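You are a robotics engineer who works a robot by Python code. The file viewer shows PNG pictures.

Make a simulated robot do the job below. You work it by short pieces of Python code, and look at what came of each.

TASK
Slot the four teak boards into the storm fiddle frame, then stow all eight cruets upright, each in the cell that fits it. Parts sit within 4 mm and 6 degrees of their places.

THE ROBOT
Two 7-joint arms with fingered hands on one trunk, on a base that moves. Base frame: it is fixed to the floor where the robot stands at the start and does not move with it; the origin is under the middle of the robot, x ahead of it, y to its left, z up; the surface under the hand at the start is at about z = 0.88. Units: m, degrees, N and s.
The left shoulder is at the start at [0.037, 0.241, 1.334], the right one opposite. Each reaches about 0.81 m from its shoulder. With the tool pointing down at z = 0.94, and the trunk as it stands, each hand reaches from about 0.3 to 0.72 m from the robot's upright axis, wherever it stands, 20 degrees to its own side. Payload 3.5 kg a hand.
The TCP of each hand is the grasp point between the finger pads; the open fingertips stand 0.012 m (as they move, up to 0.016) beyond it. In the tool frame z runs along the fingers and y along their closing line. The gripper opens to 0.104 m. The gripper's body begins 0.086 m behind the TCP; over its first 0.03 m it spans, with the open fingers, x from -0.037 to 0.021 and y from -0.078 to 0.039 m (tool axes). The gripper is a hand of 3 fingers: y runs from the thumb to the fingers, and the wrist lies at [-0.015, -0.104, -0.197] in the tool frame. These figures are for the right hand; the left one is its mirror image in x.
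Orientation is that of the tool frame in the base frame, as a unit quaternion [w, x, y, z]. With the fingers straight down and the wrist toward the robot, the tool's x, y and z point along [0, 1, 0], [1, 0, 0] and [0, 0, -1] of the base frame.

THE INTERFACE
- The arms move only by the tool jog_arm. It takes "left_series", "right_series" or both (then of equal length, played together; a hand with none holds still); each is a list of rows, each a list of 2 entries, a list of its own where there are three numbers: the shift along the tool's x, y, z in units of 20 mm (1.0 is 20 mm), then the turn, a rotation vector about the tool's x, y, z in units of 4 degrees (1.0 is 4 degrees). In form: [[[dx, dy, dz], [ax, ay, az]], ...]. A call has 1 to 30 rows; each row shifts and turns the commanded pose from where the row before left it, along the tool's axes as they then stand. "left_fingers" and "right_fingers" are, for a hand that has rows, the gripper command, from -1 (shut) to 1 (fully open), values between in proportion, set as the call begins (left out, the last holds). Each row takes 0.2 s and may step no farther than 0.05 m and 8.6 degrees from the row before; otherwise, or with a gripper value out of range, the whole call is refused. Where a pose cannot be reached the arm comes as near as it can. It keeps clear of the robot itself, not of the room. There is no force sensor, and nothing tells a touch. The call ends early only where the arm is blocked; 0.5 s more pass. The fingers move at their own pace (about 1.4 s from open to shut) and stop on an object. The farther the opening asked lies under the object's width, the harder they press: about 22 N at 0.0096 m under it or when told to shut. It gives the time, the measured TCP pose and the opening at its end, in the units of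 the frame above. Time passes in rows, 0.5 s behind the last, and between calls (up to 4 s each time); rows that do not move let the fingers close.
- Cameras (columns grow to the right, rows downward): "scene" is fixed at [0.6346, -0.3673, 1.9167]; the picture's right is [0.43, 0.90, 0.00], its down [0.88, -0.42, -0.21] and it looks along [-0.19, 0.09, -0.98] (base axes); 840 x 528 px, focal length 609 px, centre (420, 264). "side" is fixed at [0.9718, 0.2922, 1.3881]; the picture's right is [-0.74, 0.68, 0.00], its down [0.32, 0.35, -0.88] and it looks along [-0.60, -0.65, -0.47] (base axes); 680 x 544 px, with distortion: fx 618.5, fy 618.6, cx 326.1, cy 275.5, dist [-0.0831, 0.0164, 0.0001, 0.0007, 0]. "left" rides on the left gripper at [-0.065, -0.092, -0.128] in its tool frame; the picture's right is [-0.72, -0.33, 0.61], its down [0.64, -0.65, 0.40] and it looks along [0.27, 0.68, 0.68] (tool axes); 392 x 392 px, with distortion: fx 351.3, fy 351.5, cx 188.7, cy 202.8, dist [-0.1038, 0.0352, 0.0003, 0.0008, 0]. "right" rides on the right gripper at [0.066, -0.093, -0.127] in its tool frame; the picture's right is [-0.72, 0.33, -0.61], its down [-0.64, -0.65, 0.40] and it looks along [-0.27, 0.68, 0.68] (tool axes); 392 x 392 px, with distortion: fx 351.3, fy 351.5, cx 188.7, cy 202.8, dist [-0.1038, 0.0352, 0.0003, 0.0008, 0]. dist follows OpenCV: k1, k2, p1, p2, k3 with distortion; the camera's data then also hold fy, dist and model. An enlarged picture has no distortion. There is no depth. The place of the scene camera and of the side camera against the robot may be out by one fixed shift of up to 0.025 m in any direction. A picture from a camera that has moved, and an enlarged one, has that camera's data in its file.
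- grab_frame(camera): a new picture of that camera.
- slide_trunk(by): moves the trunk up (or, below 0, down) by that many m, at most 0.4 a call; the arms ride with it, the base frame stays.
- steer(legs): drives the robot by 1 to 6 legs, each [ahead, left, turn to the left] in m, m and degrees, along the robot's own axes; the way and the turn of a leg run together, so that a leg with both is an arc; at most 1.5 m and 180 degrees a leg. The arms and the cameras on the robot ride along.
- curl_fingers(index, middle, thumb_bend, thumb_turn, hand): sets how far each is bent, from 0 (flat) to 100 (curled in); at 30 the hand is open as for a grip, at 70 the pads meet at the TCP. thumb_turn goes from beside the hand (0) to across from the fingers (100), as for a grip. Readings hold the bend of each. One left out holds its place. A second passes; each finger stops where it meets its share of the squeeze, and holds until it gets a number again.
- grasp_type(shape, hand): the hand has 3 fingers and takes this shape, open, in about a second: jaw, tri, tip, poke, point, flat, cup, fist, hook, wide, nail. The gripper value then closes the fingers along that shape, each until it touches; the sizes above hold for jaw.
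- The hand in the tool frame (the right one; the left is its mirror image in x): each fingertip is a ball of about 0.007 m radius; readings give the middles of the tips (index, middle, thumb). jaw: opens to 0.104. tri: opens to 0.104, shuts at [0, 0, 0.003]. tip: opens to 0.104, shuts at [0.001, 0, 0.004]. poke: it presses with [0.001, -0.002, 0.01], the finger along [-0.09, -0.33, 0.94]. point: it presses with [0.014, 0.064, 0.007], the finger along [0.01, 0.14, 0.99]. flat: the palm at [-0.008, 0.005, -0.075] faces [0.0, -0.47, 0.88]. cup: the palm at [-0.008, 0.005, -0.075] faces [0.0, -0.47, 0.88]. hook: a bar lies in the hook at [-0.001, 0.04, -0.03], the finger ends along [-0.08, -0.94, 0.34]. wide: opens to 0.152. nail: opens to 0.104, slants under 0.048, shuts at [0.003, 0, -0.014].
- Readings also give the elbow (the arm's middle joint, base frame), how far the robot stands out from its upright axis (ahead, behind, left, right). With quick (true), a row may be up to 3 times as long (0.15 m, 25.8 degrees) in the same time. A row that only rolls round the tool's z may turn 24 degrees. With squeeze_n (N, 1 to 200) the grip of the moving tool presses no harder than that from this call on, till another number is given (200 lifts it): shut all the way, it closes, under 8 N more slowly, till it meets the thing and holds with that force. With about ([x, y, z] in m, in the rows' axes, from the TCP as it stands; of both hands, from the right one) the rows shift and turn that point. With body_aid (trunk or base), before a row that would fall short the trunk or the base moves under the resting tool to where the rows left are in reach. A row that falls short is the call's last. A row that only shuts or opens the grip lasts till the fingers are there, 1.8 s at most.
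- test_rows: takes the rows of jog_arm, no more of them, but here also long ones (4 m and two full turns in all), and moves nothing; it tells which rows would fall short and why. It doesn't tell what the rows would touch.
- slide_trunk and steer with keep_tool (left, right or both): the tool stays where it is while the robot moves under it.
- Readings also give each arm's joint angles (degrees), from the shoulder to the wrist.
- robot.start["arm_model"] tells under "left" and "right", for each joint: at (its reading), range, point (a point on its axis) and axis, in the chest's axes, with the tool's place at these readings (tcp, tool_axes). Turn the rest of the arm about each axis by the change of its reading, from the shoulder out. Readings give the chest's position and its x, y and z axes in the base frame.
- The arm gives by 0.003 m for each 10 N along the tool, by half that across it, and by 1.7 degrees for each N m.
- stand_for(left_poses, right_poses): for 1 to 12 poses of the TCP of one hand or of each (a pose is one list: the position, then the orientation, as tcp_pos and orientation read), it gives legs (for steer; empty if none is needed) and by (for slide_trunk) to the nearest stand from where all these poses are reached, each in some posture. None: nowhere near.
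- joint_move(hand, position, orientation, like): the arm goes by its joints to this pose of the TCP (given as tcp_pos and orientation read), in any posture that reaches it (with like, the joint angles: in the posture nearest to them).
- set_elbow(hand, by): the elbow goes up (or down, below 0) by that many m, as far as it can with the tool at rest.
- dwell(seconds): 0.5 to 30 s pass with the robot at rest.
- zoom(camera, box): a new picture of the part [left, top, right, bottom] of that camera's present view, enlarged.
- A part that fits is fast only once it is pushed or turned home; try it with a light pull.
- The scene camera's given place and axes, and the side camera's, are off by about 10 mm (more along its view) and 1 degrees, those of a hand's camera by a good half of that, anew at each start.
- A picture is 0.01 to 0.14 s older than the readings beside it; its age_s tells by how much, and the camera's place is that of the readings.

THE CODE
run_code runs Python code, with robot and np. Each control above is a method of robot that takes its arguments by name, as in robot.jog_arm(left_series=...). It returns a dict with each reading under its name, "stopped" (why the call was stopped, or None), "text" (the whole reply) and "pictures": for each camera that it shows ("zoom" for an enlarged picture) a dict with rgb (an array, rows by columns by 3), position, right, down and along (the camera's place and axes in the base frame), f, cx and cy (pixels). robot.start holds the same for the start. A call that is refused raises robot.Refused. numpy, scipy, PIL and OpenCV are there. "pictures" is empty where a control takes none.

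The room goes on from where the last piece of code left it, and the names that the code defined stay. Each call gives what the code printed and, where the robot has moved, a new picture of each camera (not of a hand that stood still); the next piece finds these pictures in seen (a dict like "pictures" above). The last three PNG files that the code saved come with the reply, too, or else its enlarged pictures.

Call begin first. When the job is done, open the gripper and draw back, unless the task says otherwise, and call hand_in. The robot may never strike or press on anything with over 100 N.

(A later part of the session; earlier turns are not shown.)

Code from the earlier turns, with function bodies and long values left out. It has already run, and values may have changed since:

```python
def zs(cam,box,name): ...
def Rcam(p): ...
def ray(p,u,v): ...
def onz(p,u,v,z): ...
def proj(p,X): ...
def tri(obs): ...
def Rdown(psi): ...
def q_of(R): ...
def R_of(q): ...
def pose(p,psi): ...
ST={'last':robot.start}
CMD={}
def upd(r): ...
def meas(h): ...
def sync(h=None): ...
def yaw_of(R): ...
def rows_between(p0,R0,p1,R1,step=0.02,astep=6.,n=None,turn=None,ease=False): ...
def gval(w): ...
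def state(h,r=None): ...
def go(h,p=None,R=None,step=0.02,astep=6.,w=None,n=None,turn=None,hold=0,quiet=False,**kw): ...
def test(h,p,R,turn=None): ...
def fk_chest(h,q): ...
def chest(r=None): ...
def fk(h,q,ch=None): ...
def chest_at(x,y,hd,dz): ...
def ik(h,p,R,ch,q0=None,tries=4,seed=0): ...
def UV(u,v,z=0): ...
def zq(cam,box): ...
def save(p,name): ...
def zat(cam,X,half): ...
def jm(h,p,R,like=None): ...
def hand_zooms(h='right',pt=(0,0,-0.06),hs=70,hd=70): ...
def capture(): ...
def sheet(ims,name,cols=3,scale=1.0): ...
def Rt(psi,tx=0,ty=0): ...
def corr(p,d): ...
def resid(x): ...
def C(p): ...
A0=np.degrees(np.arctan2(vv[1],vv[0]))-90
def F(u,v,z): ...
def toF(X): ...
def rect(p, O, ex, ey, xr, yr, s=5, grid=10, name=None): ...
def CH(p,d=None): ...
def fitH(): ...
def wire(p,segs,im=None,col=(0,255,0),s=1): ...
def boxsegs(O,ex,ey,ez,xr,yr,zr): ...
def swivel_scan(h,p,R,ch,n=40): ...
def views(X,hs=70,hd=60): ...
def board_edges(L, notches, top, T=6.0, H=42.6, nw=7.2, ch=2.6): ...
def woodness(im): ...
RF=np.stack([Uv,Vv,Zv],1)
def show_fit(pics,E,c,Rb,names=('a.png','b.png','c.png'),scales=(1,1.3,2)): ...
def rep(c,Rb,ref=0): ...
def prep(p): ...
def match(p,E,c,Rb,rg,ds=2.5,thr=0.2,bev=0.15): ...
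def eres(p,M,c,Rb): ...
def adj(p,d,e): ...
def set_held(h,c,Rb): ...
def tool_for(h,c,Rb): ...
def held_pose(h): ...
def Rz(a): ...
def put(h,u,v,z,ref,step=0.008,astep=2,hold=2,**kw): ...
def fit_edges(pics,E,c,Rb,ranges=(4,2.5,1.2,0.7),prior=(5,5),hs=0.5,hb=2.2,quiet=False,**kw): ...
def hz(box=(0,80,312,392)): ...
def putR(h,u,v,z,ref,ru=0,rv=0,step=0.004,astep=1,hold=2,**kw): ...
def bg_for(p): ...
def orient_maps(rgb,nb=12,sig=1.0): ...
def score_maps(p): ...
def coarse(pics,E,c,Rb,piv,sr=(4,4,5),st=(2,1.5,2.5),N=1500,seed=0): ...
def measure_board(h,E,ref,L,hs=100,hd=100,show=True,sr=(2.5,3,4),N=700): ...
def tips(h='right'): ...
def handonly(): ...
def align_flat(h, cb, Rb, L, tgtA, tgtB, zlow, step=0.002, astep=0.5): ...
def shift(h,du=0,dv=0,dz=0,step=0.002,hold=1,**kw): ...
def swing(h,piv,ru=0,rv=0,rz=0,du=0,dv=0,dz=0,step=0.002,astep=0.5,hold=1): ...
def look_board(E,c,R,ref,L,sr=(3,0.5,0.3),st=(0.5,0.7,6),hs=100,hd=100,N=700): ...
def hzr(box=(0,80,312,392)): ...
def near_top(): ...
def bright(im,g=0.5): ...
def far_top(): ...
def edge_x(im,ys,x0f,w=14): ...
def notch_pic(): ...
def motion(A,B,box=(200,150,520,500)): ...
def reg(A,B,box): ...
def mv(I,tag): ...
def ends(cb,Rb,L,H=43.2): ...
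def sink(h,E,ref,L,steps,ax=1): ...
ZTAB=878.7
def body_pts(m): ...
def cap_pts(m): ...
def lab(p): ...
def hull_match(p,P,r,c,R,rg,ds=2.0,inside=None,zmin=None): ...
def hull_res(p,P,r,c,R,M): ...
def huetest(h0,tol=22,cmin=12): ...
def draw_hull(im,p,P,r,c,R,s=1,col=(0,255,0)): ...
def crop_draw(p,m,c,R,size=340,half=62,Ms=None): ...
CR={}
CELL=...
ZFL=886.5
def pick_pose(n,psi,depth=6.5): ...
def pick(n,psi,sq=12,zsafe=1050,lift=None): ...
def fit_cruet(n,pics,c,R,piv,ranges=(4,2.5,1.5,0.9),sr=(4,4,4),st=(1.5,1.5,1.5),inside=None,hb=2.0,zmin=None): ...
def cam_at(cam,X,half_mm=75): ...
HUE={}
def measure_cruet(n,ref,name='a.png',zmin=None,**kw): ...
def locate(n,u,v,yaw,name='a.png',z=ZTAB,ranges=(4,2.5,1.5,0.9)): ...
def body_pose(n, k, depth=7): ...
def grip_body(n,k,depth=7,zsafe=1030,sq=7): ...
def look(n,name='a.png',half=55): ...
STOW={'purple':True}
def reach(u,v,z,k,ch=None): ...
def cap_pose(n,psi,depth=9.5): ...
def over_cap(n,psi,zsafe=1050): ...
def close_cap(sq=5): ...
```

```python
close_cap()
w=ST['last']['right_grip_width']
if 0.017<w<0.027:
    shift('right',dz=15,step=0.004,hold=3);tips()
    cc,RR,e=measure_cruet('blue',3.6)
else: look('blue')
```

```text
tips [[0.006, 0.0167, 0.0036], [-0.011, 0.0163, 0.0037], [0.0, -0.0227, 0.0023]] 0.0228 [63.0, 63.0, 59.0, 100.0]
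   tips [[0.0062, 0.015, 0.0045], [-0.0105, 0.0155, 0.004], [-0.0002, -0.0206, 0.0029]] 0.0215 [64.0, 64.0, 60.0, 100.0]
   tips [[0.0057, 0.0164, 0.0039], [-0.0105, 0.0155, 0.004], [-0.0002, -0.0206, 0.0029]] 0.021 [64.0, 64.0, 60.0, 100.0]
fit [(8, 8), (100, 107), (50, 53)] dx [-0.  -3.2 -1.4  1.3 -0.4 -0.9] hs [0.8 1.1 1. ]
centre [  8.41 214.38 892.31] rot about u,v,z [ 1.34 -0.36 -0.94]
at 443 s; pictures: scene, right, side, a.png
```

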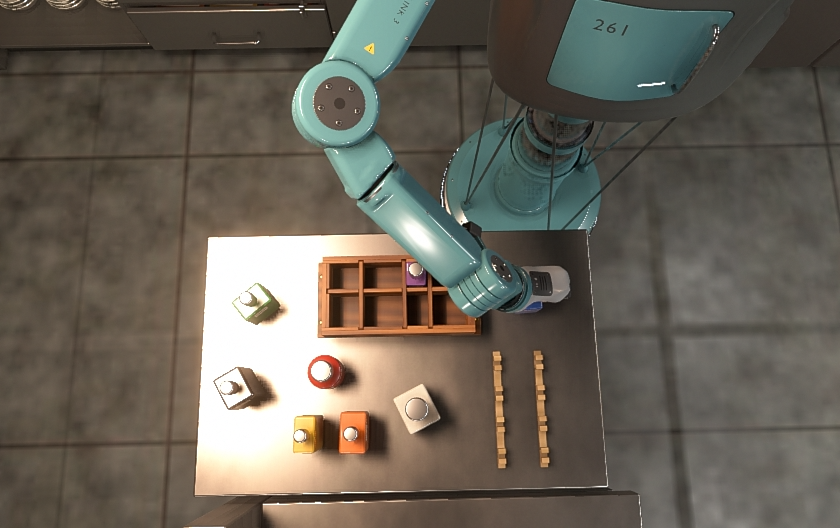

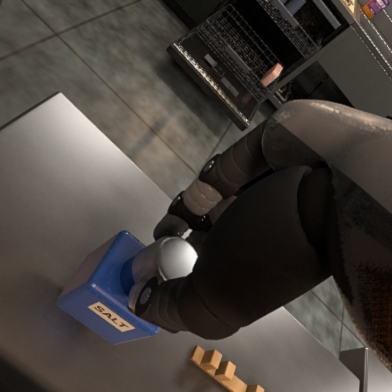

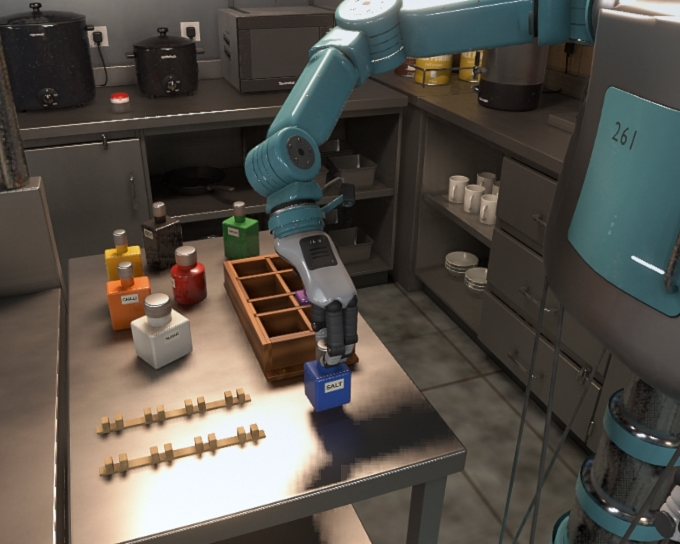

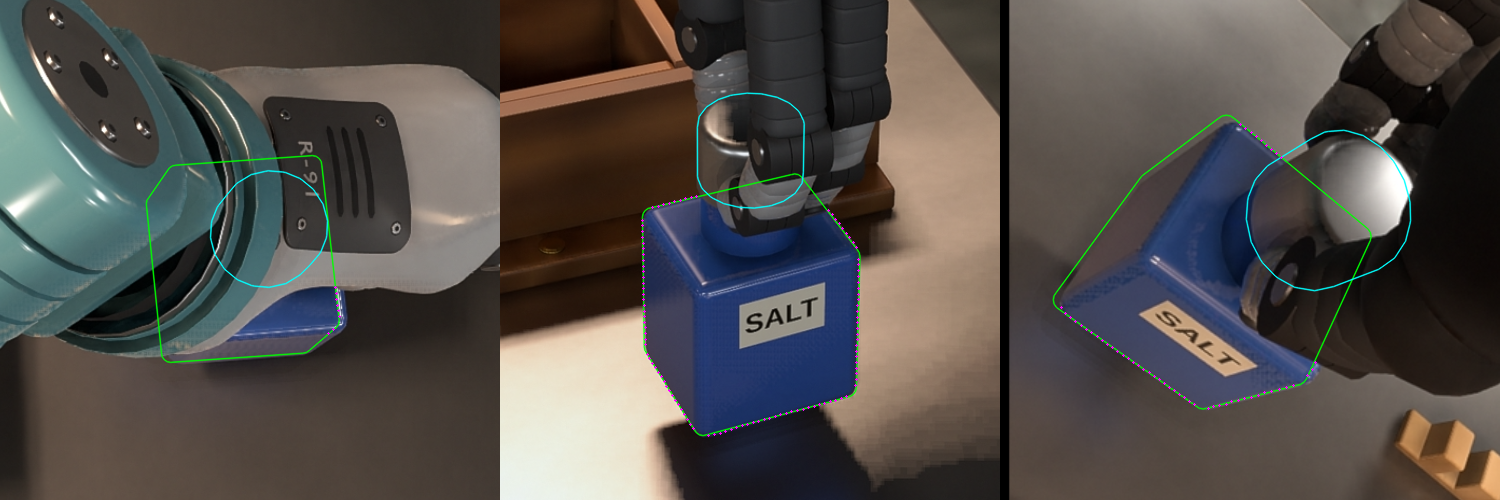

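```python
def carry(n,yaw,zc=990,zh=940,step=0.015,astep=4):
    u,v,_=CELL[n];c,R=held_pose('right');x=toF(c)
    if x[2]<zc-1: shift('right',dz=zc-x[2],step=0.012,hold=0)
    r=putR('right',u,v,max(zc,x[2]),yaw,step=step,astep=astep,hold=1,quiet=True)
    if r['stopped']: return
    tips()
    putR('right',u,v,zh,yaw,step=0.01,hold=3);tips()
carry('blue',-90,zc=985,zh=945)
cc,RR,e=measure_cruet('blue',-90)
```

```text
tips [[0.0059, 0.0156, 0.0032], [-0.0114, 0.0149, 0.0028], [-0.0002, -0.0206, 0.0029]] 0.0206 [64.0, 64.0, 60.0, 100.0]
right t 451.6 pos [ 0.4148 -0.4148  1.0259] yaw -22.17 tilt [0.98 0.8 ] err mm [1.5 2.5 3.7] w 0.021 J [102.8, 80.8, -123.5, 113.8, 57.0, -37.4, 42.1] stopped None
   tips [[0.0059, 0.0156, 0.0032], [-0.0114, 0.0149, 0.0028], [0.0008, -0.0214, 0.0029]] 0.021 [64.0, 64.0, 60.0, 100.0]
fit [(20, 25), (95, 106), (26, 36)] dx [ 2.5  0.2  1.8  0.8  1.4 -2.3] hs [-2. -2. -2.]
centre [-31.26 -87.75 946.92] rot about u,v,z [ 0.75  1.42 -2.34]
at 452 s; pictures: scene, right, side, a.png
```

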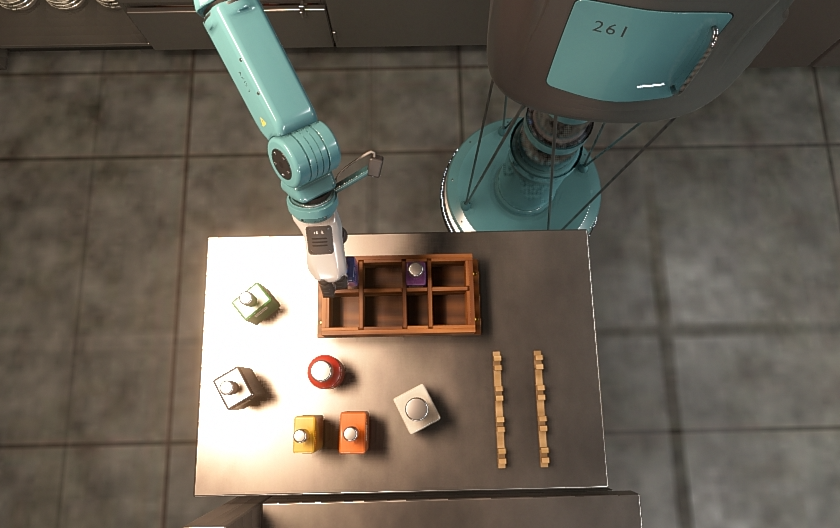

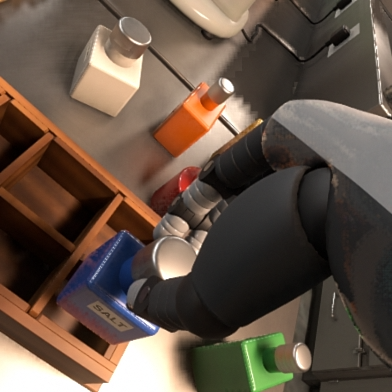

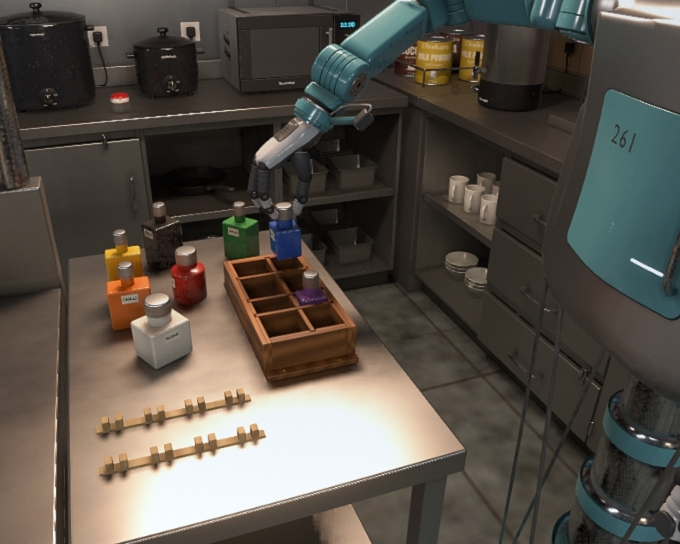

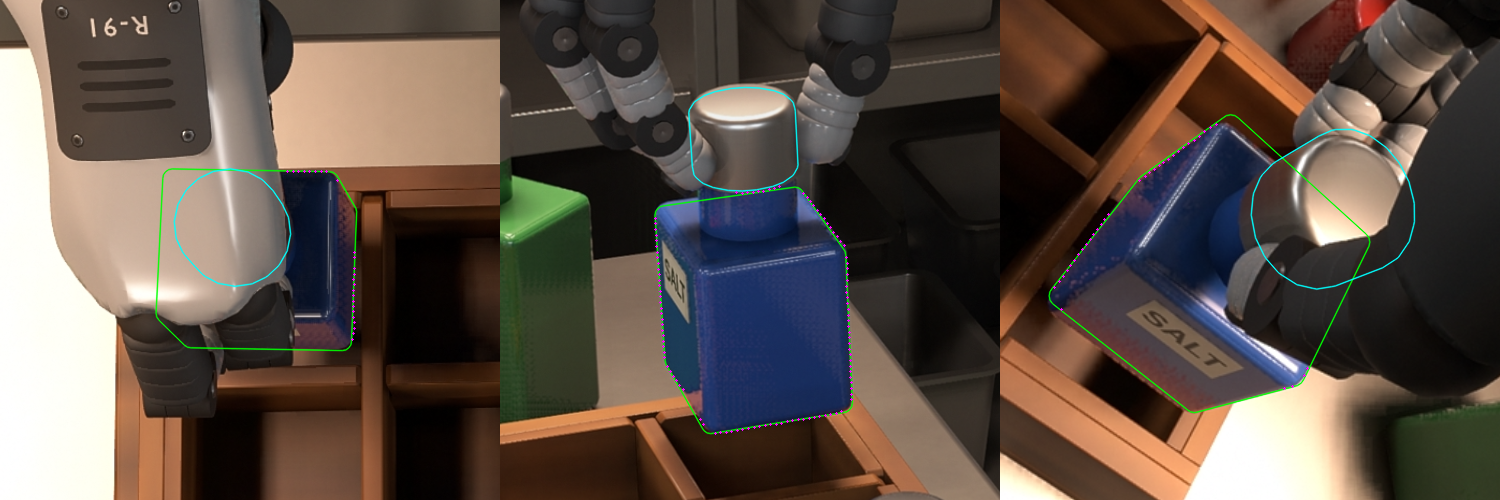

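```python
cc,RR,e=measure_cruet('blue',-90,hb=6)
putR('right',-31.8,-89.2,936,-90,hold=3);tips()
cc,RR,e=measure_cruet('blue',-90,hb=6)
```

```text
fit [(20, 20), (102, 115), (40, 41)] dx [ 0.3  1.6  0.3 -1.1  0.2  0.4] hs [-6.  -0.2 -1.7]
centre [-31.19 -87.66 947.28] rot about u,v,z [-0.36  1.57 -1.96]
right t 452.9 pos [ 0.4107 -0.4184  1.013 ] yaw -20.27 tilt [ 0.67 -0.37] err mm [ 0.6 -0.4  2. ] w 0.0223 J [101.0, 81.6, -124.2, 112.9, 55.8, -33.1, 40.5] stopped None
   tips [[0.0059, 0.0156, 0.0032], [-0.0113, 0.0155, 0.0042], [0.0, -0.0211, 0.0036]] 0.0223 [64.0, 64.0, 59.0, 100.0]
fit [(40, 40), (77, 105), (39, 39)] dx [-0.7 -1.7 -0.5  0.4  1.2  1.3] hs [-2.4  1.5 -1.3]
centre [-34.06 -90.39 935.58] rot about u,v,z [0.44 1.16 1.28]
at 453 s; pictures: scene, right, side, a.png
```

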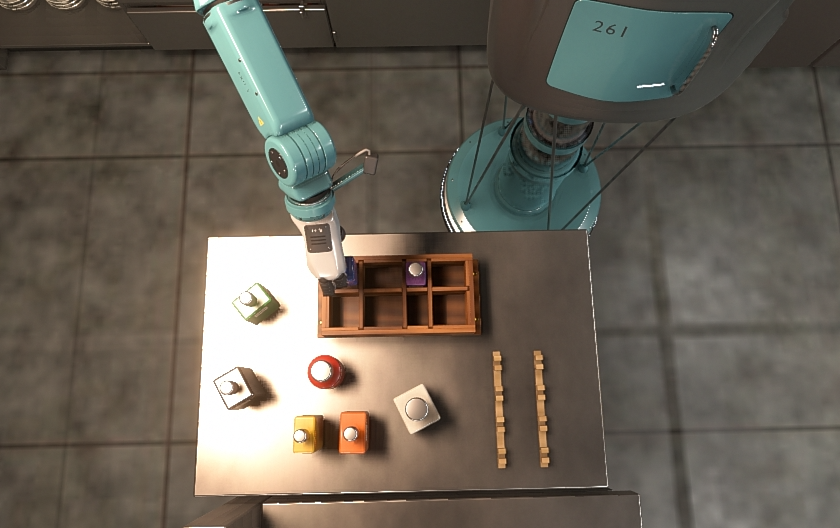

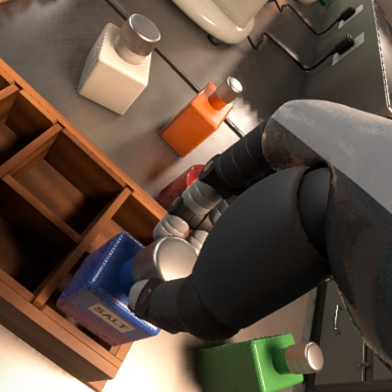

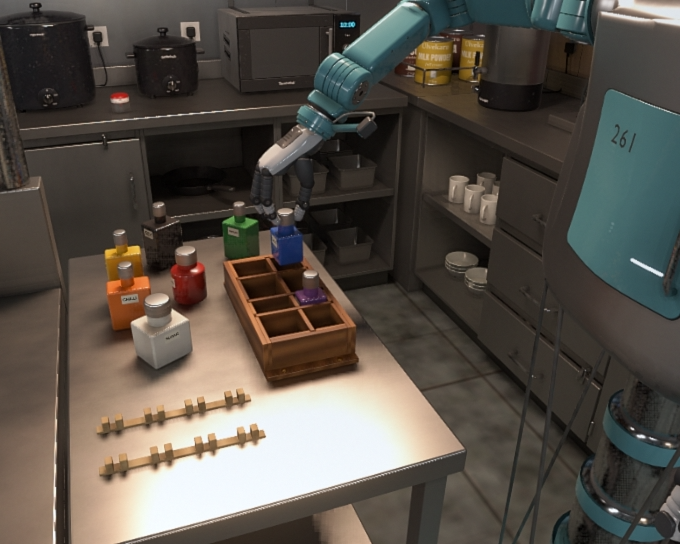

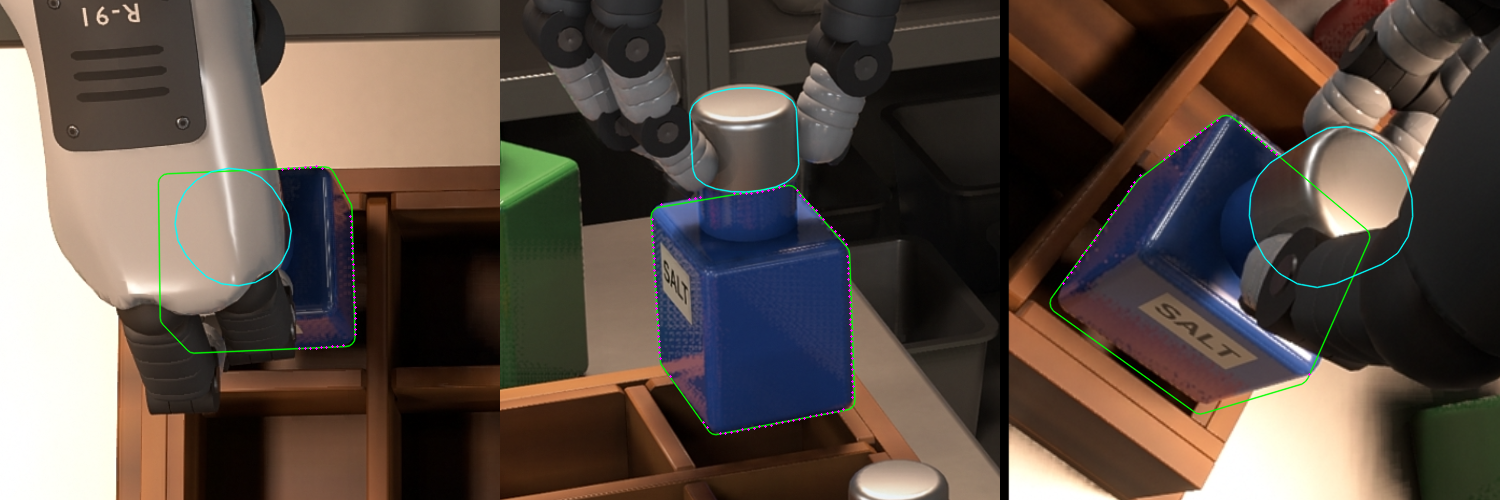

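```python
putR('right',-31.8,-89.2,933.5,-90,rv=0.5,hold=3);tips()
cc,RR,e=measure_cruet('blue',-90,hb=6)
```

```text
right t 454.0 pos [ 0.4117 -0.4158  1.0118] yaw -21.35 tilt [ 0.07 -0.92] err mm [-0.4  1.2  2.9] w 0.0223 J [99.7, 81.3, -123.8, 113.7, 50.8, -33.2, 45.7] stopped None
   tips [[0.0059, 0.0156, 0.0032], [-0.0113, 0.0155, 0.0042], [0.0, -0.0211, 0.0036]] 0.0223 [64.0, 64.0, 59.0, 100.0]
fit [(18, 22), (90, 104), (39, 40)] dx [ 0.1 -0.4 -0.5  0.4 -0.4 -0.3] hs [-2.7  0.1 -0.2]
centre [-31.26 -89.05 932.95] rot about u,v,z [ 0.38  0.14 -0.3 ]
at 454 s; pictures: scene, side, a.png
```

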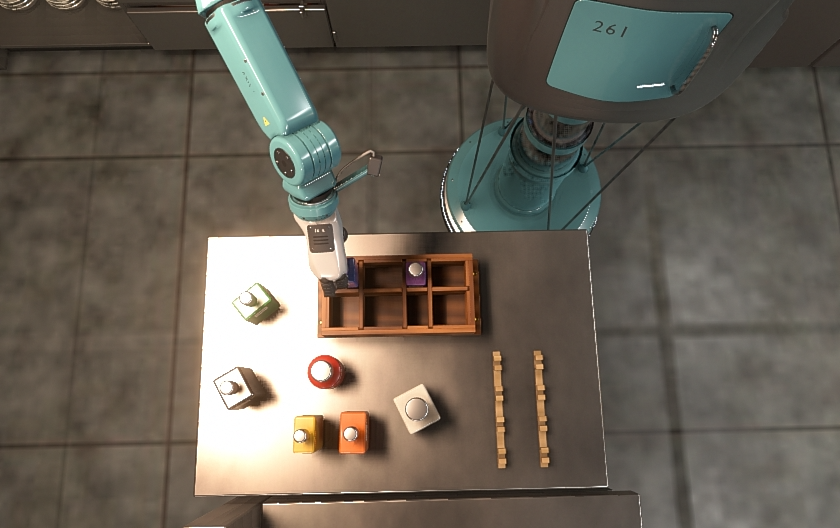

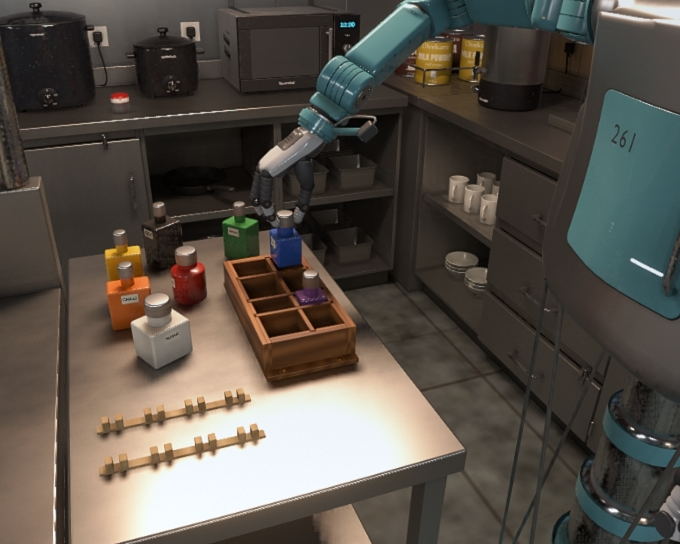

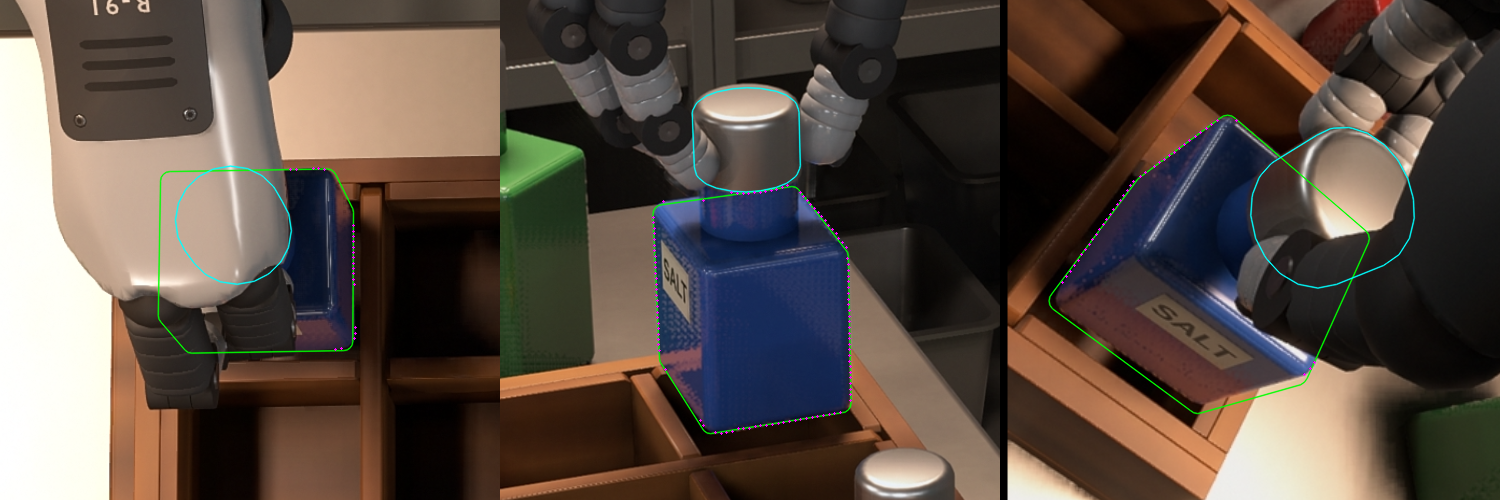

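```python
shift('right',du=-0.3,dz=-10,step=0.002,hold=2);tips();state('right')
look('blue')
```

```text
tips [[0.0059, 0.0156, 0.0032], [-0.0113, 0.0155, 0.0042], [0.0, -0.0211, 0.0036]] 0.0223 [64.0, 64.0, 59.0, 100.0]
right t 455.7 pos [ 0.4123 -0.4162  1.0027] yaw -21.35 tilt [ 0.07 -0.92] err mm [0.5 0.7 3.8] w 0.0223 J [98.0, 80.5, -124.0, 113.0, 48.4, -31.9, 48.0] stopped None
at 456 s; pictures: scene, right, side, a.png
```

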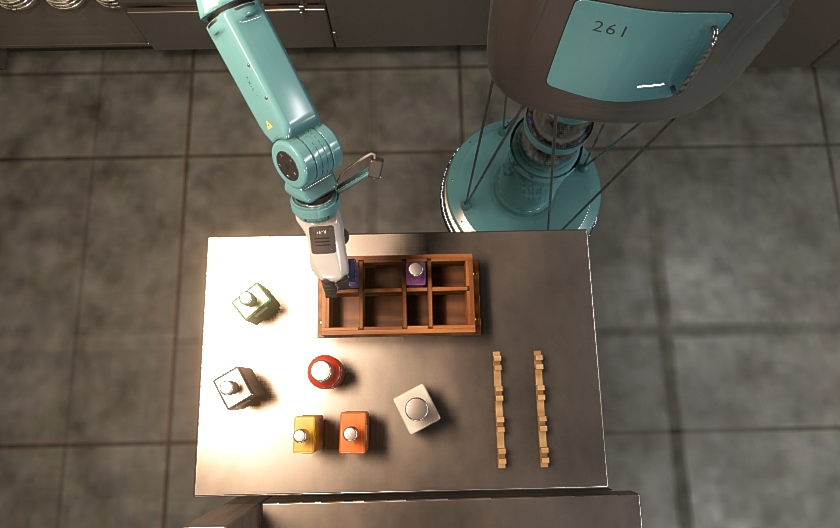

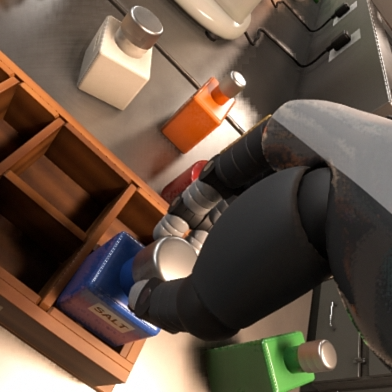

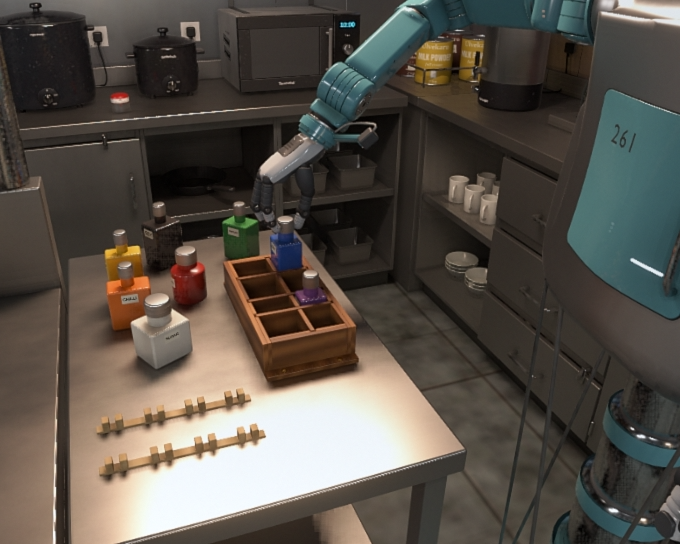

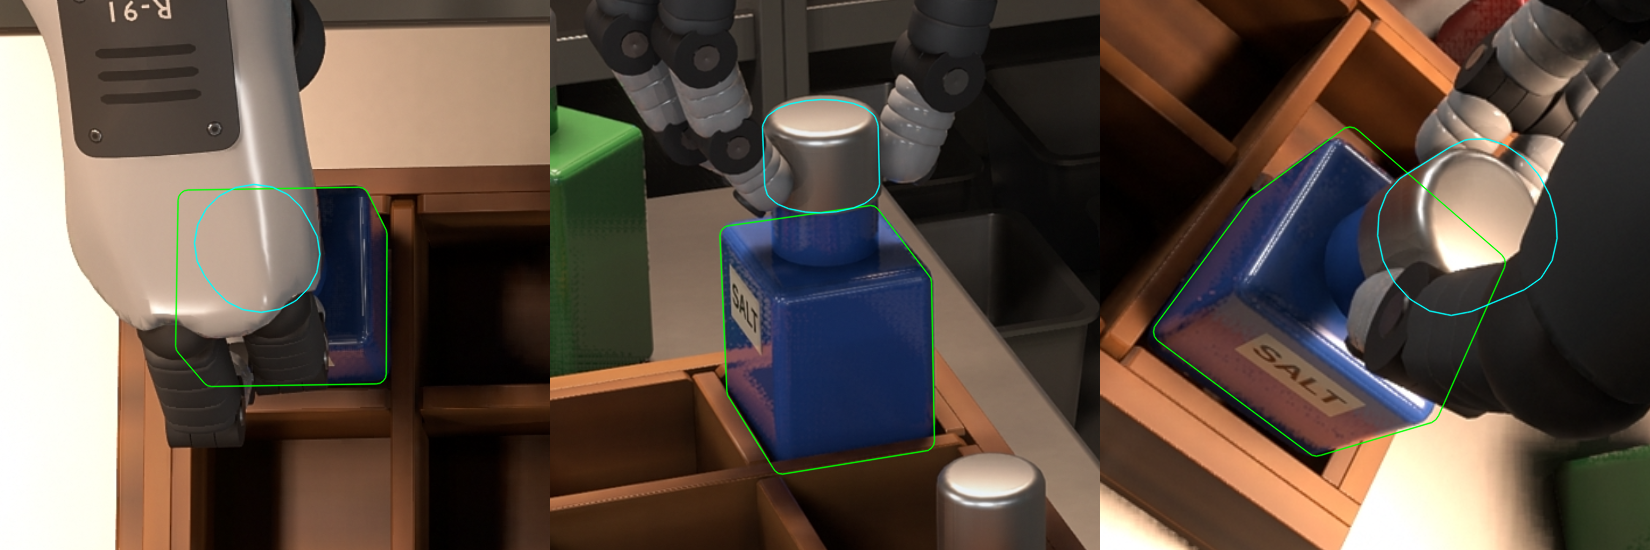

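```python
def down_to(z,step=0.004):
    c,R=held_pose('right');shift('right',dz=z-toF(c)[2],step=step,hold=2);tips();state('right')
down_to(ZFL+0.3)
look('blue')
```

```text
tips [[0.0059, 0.0156, 0.0032], [-0.0113, 0.0155, 0.0042], [0.0, -0.0211, 0.0036]] 0.0206 [64.0, 64.0, 60.0, 100.0]
right t 458.2 pos [ 0.4103 -0.4166  0.9662] yaw -21.35 tilt [ 0.07 -0.92] err mm [-1.5  0.3  3.4] w 0.0206 J [90.8, 77.1, -123.3, 109.0, 39.3, -27.2, 56.5] stopped None
at 458 s; pictures: scene, right, side, a.png
```

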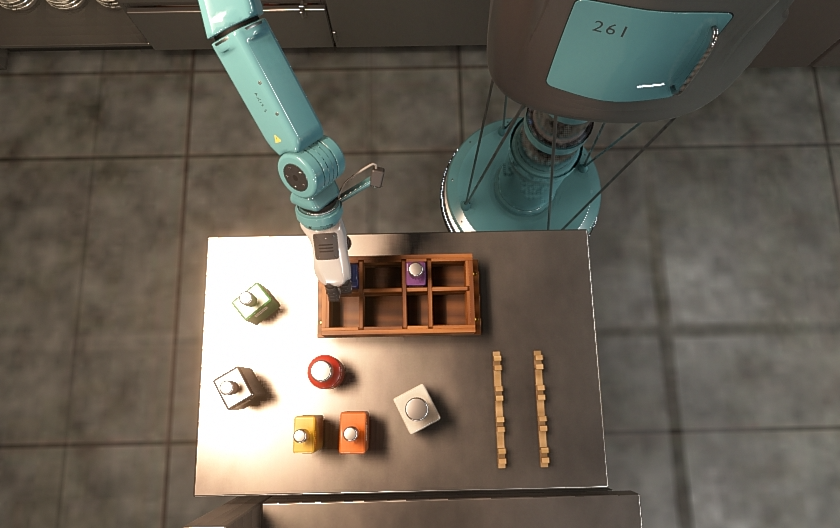

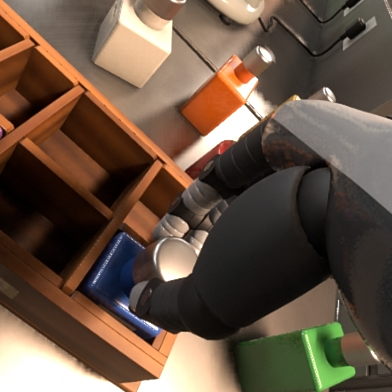

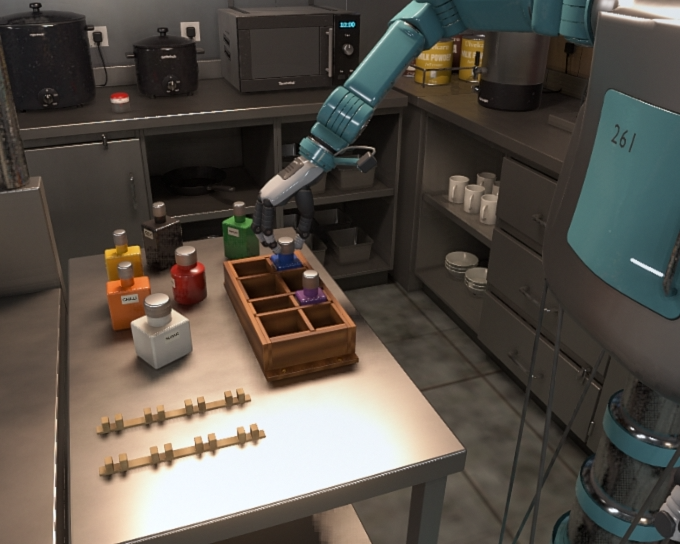

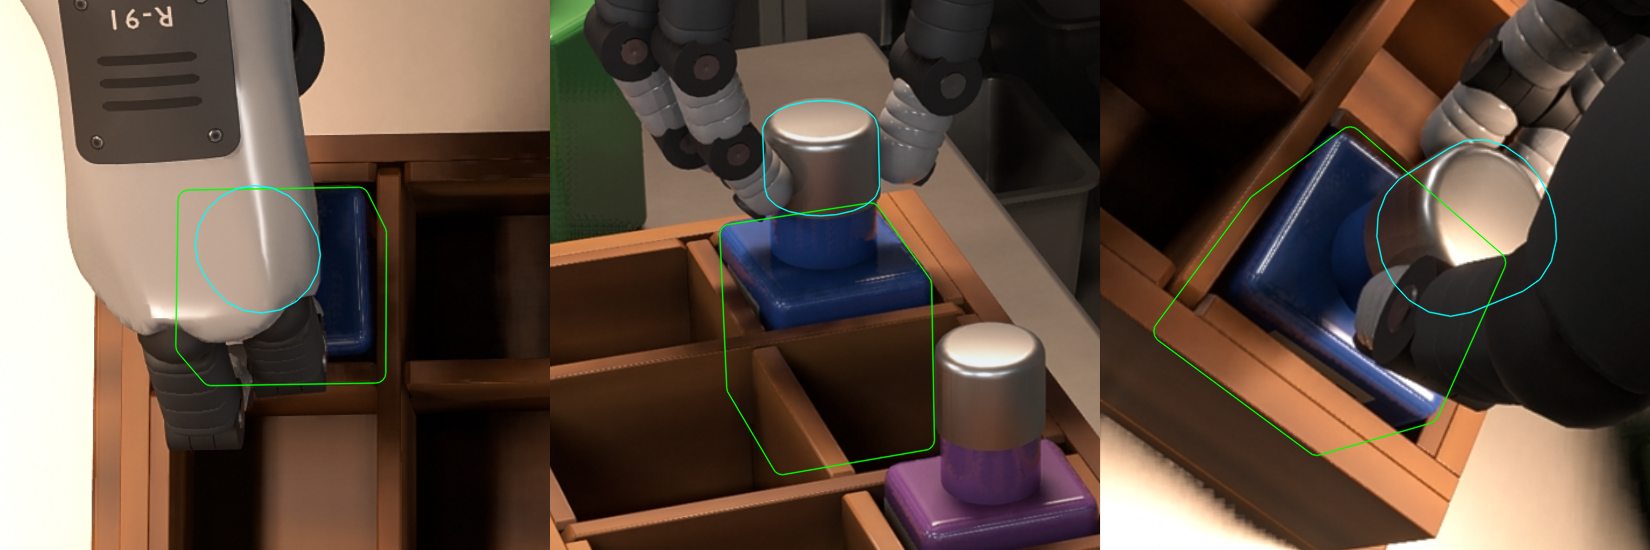

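```python
def release(n,zup=1050):
    d=CR[n]['d']
    go('right',w=(d+4)/1000,hold=4,quiet=True);go('right',w=(d+15)/1000,hold=2,quiet=True);tips()
    shift('right',dz=24,step=0.006,hold=0)
    go('right',np.r_[CMD['right'][0][:2],max(zup/1000,CMD['right'][0][2])],step=0.02);STOW[n]=True
release('blue')
def reach(u,v,z,k,ch=None):
    q,e,mg=ik('right',F(u,v,z),Rdown(A0+k),ch or chest(),np.array(ST['last']['right_joint angles']),tries=2);return int(round(mg)) if e<1 else -int(e)
print(ST['last']['text'][-1500:])
ks=[-45,0,45,90,135]
for nm,ch in [('here',chest()),('b',chest_at(0.175,0.02,-10,0)),('c',chest_at(0.19,-0.02,-22,0))]:
    print(nm,ks)
    for n in ['red','white','orange','green','soy','yellow']:
        m=CR[n];u,v,_=CELL[n]
        print(' ',n,[min(reach(m['u'],m['v'],ZTAB+m['H']-6,k,ch),reach(m['u'],m['v'],1000+m['H'],k,ch)) for k in ks],[min(reach(u,v,ZFL+m['H']-6,k,ch),reach(u,v,1000+m['H'],k,ch)) for k in ks])
```

```text
tips [[0.0063, 0.028, 0.003], [-0.0111, 0.0287, 0.0041], [0.0002, -0.0287, 0.0036]] 0.0408 [54.0, 54.0, 55.0, 100.0]
right t 463.8 pos [ 0.4109 -0.4155  1.0509] yaw -21.35 tilt [ 0.07 -0.92] err mm [-0.9  1.4  0.9] w 0.0408 J [102.0, 84.7, -117.7, 117.0, 59.1, -40.0, 38.2] stopped None
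time_s: 463.8
left_tcp_pos: [0.7397, 0.2995, 1.2191]
left_orientation: [0.0, 0.866, 0.5, 0.0]
left_grip_width: 0.1037
left_shape: jaw
left_bend: [30.0, 30.0, 30.0, 97.0]
left_fingertips: [[-0.0064, 0.0582, 0.0035], [0.0113, 0.0597, 0.0039], [-0.0005, -0.0591, 0.0025]]
left_joint angles: [53.8, 104.4, -38.4, 131.5, 84.9, -63.0, 36.2]
left_elbow: [0.4971, 0.5973, 1.3909]
right_tcp_pos: [0.4109, -0.4155, 1.0509]
right_orientation: [0.004, 0.826, 0.564, 0.007]
right_grip_width: 0.0408
right_shape: jaw
right_bend: [54.0, 54.0, 55.0, 100.0]
right_fingertips: [[0.0063, 0.028, 0.003], [-0.0111, 0.0287, 0.0041], [0.0002, -0.0287, 0.0036]]
right_joint angles: [102.0, 84.7, -117.7, 117.0, 59.1, -40.0, 38.2]
right_elbow: [0.0397, -0.3809, 1.3301]
right joints allow a turn about the tool's z of: [140.0, -190.0]
trunk travel left (down, up): [-0.433, 0.321]
robot x, y, heading: [0.2239, 0.1328, -29.9]
stands out: [0.499, 0.24, 0.608, 0.604]
chest position: [0.2426, 0.1254, 1.3365]
chest axes: [[0.8654, -0.4989, -0.0467], [0.4995, 0.8663, 0.0], [0.0405, -0.0233, 0.9989]]
here [-45, 0, 45, 90, 135]
  red [40, 35, -6, -64, -97] [27, 22, 35, 33, 24]
  white [35, 35, 17, -60, -105] [28, 29, 29, 32, 14]
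  orange [23, 17, -50, -110, -150] [14, 17, 34, 33, 20]
  green [35, 35, 25, -47, -65] [13, 9, 22, 32, 26]
  soy [24, -20, -80, -136, -161] [32, 35, 35, 26, -9]
  yellow [-7, -17, -72, -132, -167] [26, 24, 35, 29, 17]
b [-45, 0, 45, 90, 135]
  red [32, 33, 35, 30, -10] [15, 7, 13, 32, 25]
  white [30, 35, 35, 26, -34] [9, 5, 17, 35, 29]
  orange [35, 39, 35, -24, -68] [-12, -30, 5, 24, 33]
  green [16, 25, 29, 25, 19] [6, -22, 0, 18, 27]
  soy [35, 35, 28, -35, -64] [8, 8, 23, 35, 23]
  yellow [38, 35, 31, -39, -79] [11, 3, 13, 33, 28]
c [-45, 0, 45, 90, 135]
  red [32, 35, 33, 28, -15] [18, 14, 19, 35, 29]
  white [32, 35, 39, 24, -48] [16, 8, 19, 31, 27]
  orange [35, 35, 35, -30, -77] [3, -16, 6, 25, 24]
  green [15, 21, 35, 29, 16] [14, 2, 5, 22, 30]
  soy [38, 35, 35, -28, -61] [12, 9, 23, 35, 27]
  yellow [35, 35, 35, -41, -84] [20, 9, 17, 34, 29]
at 464 s; pictures: scene, right, side
```

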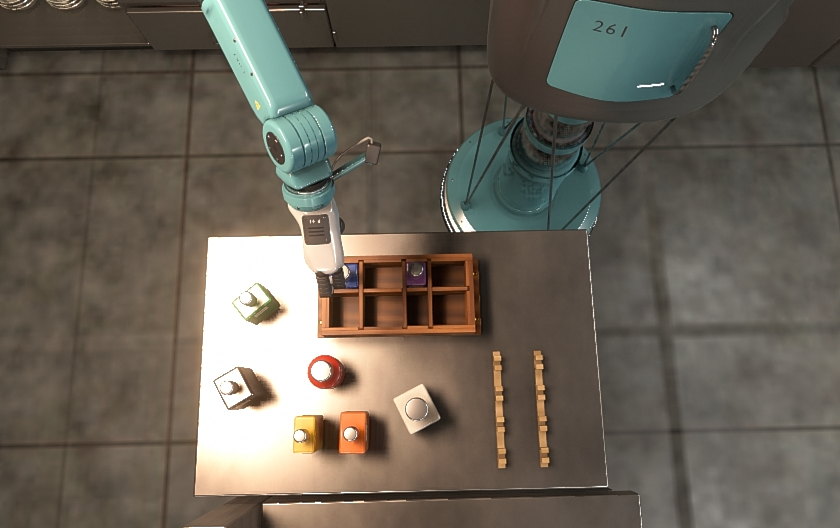

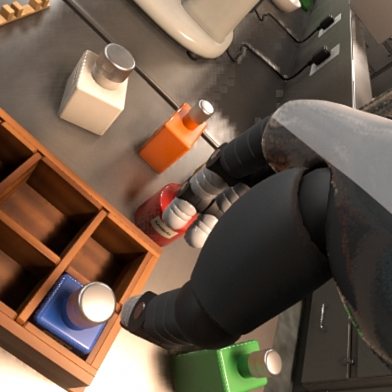

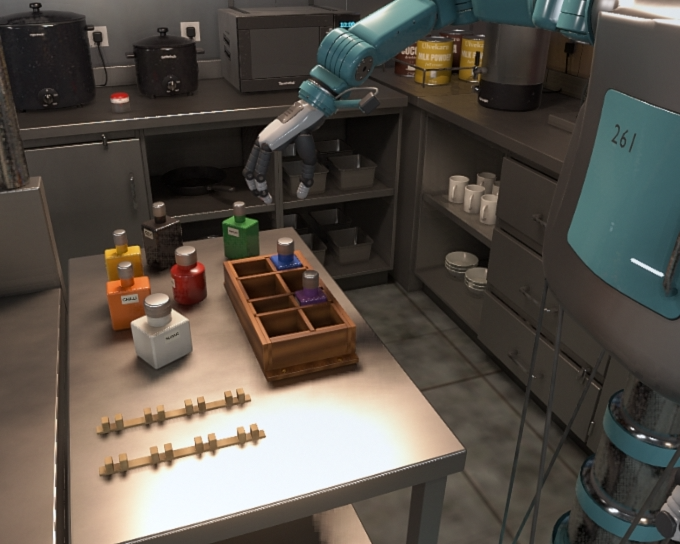

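```python
for n in ['white','orange','green','soy','yellow','red']:
    m=CR[n];print(n,np.round([m['u'],m['v'],m['yaw']],1));r=locate(n,m['u'],m['v'],m['yaw'],name='b.png')
# colours sampled from the faces seen by the side camera
for n in ['red','orange','yellow','green','soy','white']:
    m=CR[n];X=F(m['u'],m['v'],ZTAB+m['h']);p=cam_at('scene',X);L=lab(p);o=[]
    for a,b in [(0.36,0.3),(-0.36,0.3),(0.36,-0.3),(-0.36,-0.3)]:
        if m['round']: a*=0.85;b*=0.85
        q=proj(p,X+RF@Rz(m['yaw'])@np.array([a*m['a'],b*m['b'],0])/1000)[0].astype(int);v=L[q[1],q[0]];o.append((round(float(v[0])),round(float(np.hypot(v[1],v[2]))),round(float(np.degrees(np.arctan2(v[2],v[1]))))))
    print(n,o)
over_cap('red',15,zsafe=1045)
look('red')
```

```text
white [186.6  27.7  25.9]
fit [(142, 144), (142, 149)] dx [-0.2  0.1 -0.3  0.1  0.2  0. ] hs [0. 0. 0.]
centre [186.44  27.76 878.37] rot about u,v,z [0.07 0.16 0.02]
orange [220.6 -73.4  -1.7]
fit [(124, 135), (96, 118)] dx [-0.  -0.  -0.1 -0.   0.  -0. ] hs [0. 0. 0.]
centre [220.54 -73.45 878.63] rot about u,v,z [-0.    0.03 -0.05]
green [  10.5 -237.3   39.1]
fit [(130, 137), (58, 121)] dx [-0.2  0.  -0.2  0.2  0.3  0. ] hs [0. 0. 0.]
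centre [  10.29 -237.31  878.47] rot about u,v,z [0.17 0.25 0.05]
soy [ 148.4 -258.3   29.7]
fit [(92, 104), (107, 126)] dx [-0.2  0.1  0.   0.1  0.3 -0.1] hs [0. 0. 0.]
centre [ 148.14 -258.21  878.74] rot about u,v,z [ 0.07  0.34 -0.15]
yellow [ 220.8 -145.2   -1.2]
fit [(120, 124), (87, 104)] dx [-0.  -0.  -0.1  0.  -0.  -0. ] hs [0. 0. 0.]
centre [ 220.78 -145.22  878.59] rot about u,v,z [ 0.01 -0.01 -0.03]
red [ 125.3 -120.9    0.5]
fit [(96, 106), (65, 89)] dx [-0.3  0.1 -1.5  0.8  0.1  3.9] hs [0. 0. 0.]
centre [ 124.97 -120.75  877.16] rot about u,v,z [0.78 0.13 3.94]
red [(32, 39, 33), (45, 61, 38), (49, 62, 38), (57, 49, 39)]
orange [(62, 53, 56), (70, 58, 57), (70, 59, 58), (72, 55, 57)]
yellow [(69, 44, 80), (81, 52, 82), (80, 54, 82), (83, 50, 82)]
green [(98, 14, 102), (100, 2, 111), (100, 1, 111), (100, 0, -23)]
soy [(99, 8, 107), (100, 1, 121), (99, 8, 106), (100, 4, 109)]
white [(54, 12, 72), (95, 14, 85), (95, 14, 86), (96, 14, 87)]
err above [-0.2  0.3  1.7] 0.0486
   tips [[0.0053, 0.0264, 0.004], [-0.0107, 0.0271, 0.0041], [0.0001, -0.0276, 0.0032]] 0.0393 [55.0, 55.0, 55.0, 100.0]
at 470 s; pictures: scene, right, side, b.png, a.png
```

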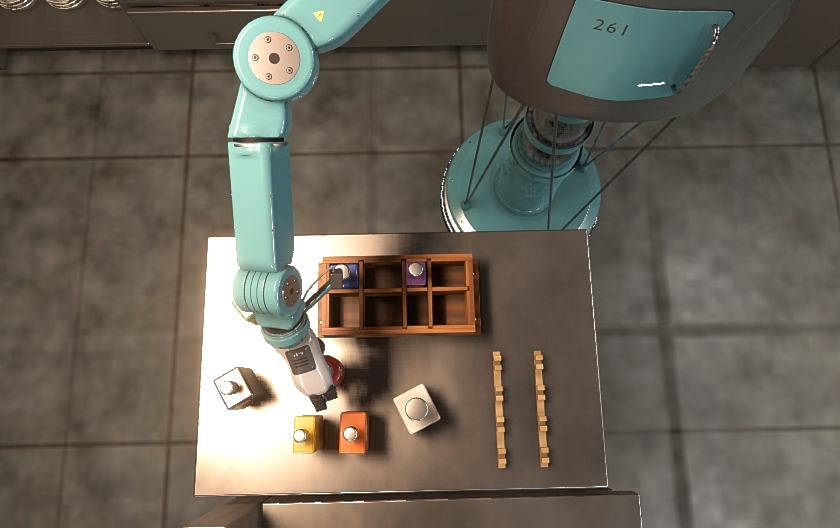

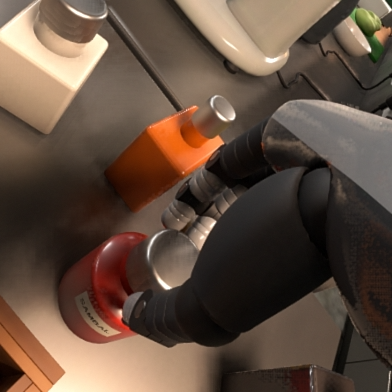

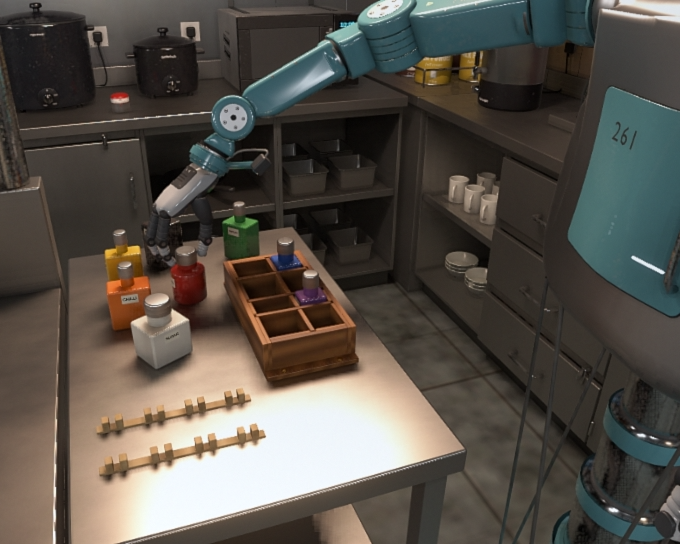

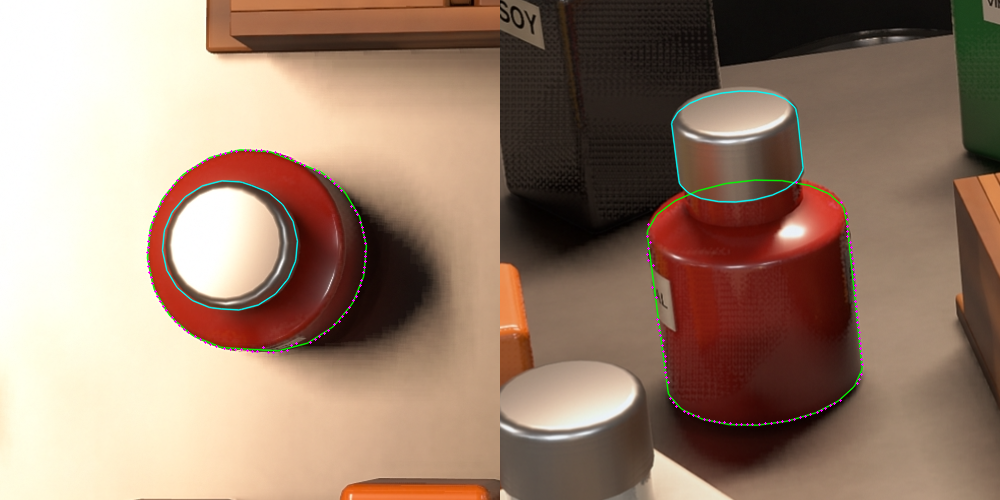

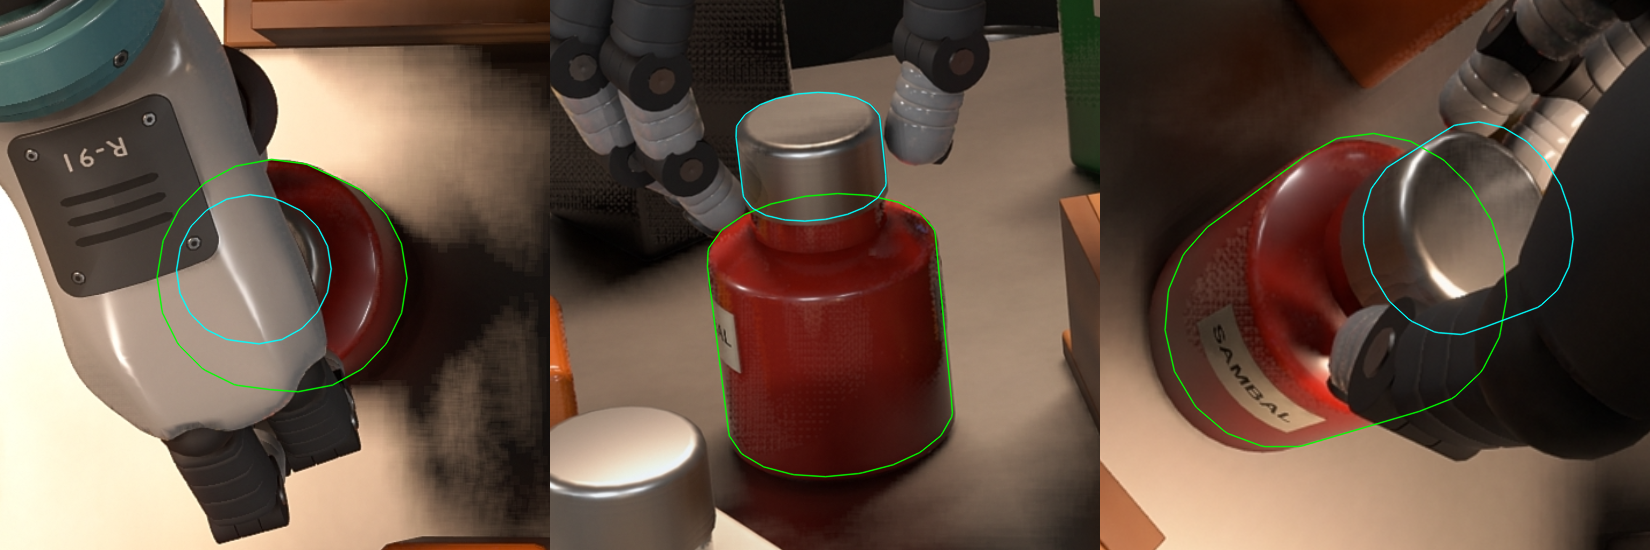

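```python
HUE['orange']=55.;HUE['yellow']=82.;HUE['red']=36.
def close_lift(n,sq=5):
    close_cap(sq);w=ST['last']['right_grip_width']*1000;d=CR[n]['d']
    if d-10<w<d-1:
        shift('right',dz=15,step=0.004,hold=3);tips();return measure_cruet(n,CR[n]['yaw'],hb=6)
    print('ODD WIDTH',w);look(n)
r=close_lift('red',6)
```

```text
tips [[0.0066, 0.0214, 0.0035], [-0.0113, 0.0215, 0.0034], [-0.0002, -0.0228, 0.0028]] 0.0277 [59.0, 60.0, 59.0, 100.0]
   tips [[0.0051, 0.0201, 0.0038], [-0.0114, 0.0197, 0.0043], [-0.0002, -0.0218, 0.0027]] 0.0275 [60.0, 60.0, 59.0, 100.0]
   tips [[0.006, 0.0206, 0.004], [-0.0114, 0.0197, 0.0043], [-0.0002, -0.0218, 0.0027]] 0.0274 [60.0, 60.0, 59.0, 100.0]
fit [(11, 13), (42, 53), (51, 59)] dx [-0.   0.3 -1.6 -0.1 -0.9 -2.2] hs [-1.5  0.2  0.2]
centre [ 126.41 -120.74  892.12] rot about u,v,z [-0.12 -0.94 -2.21]
at 475 s; pictures: scene, right, side, a.png
```

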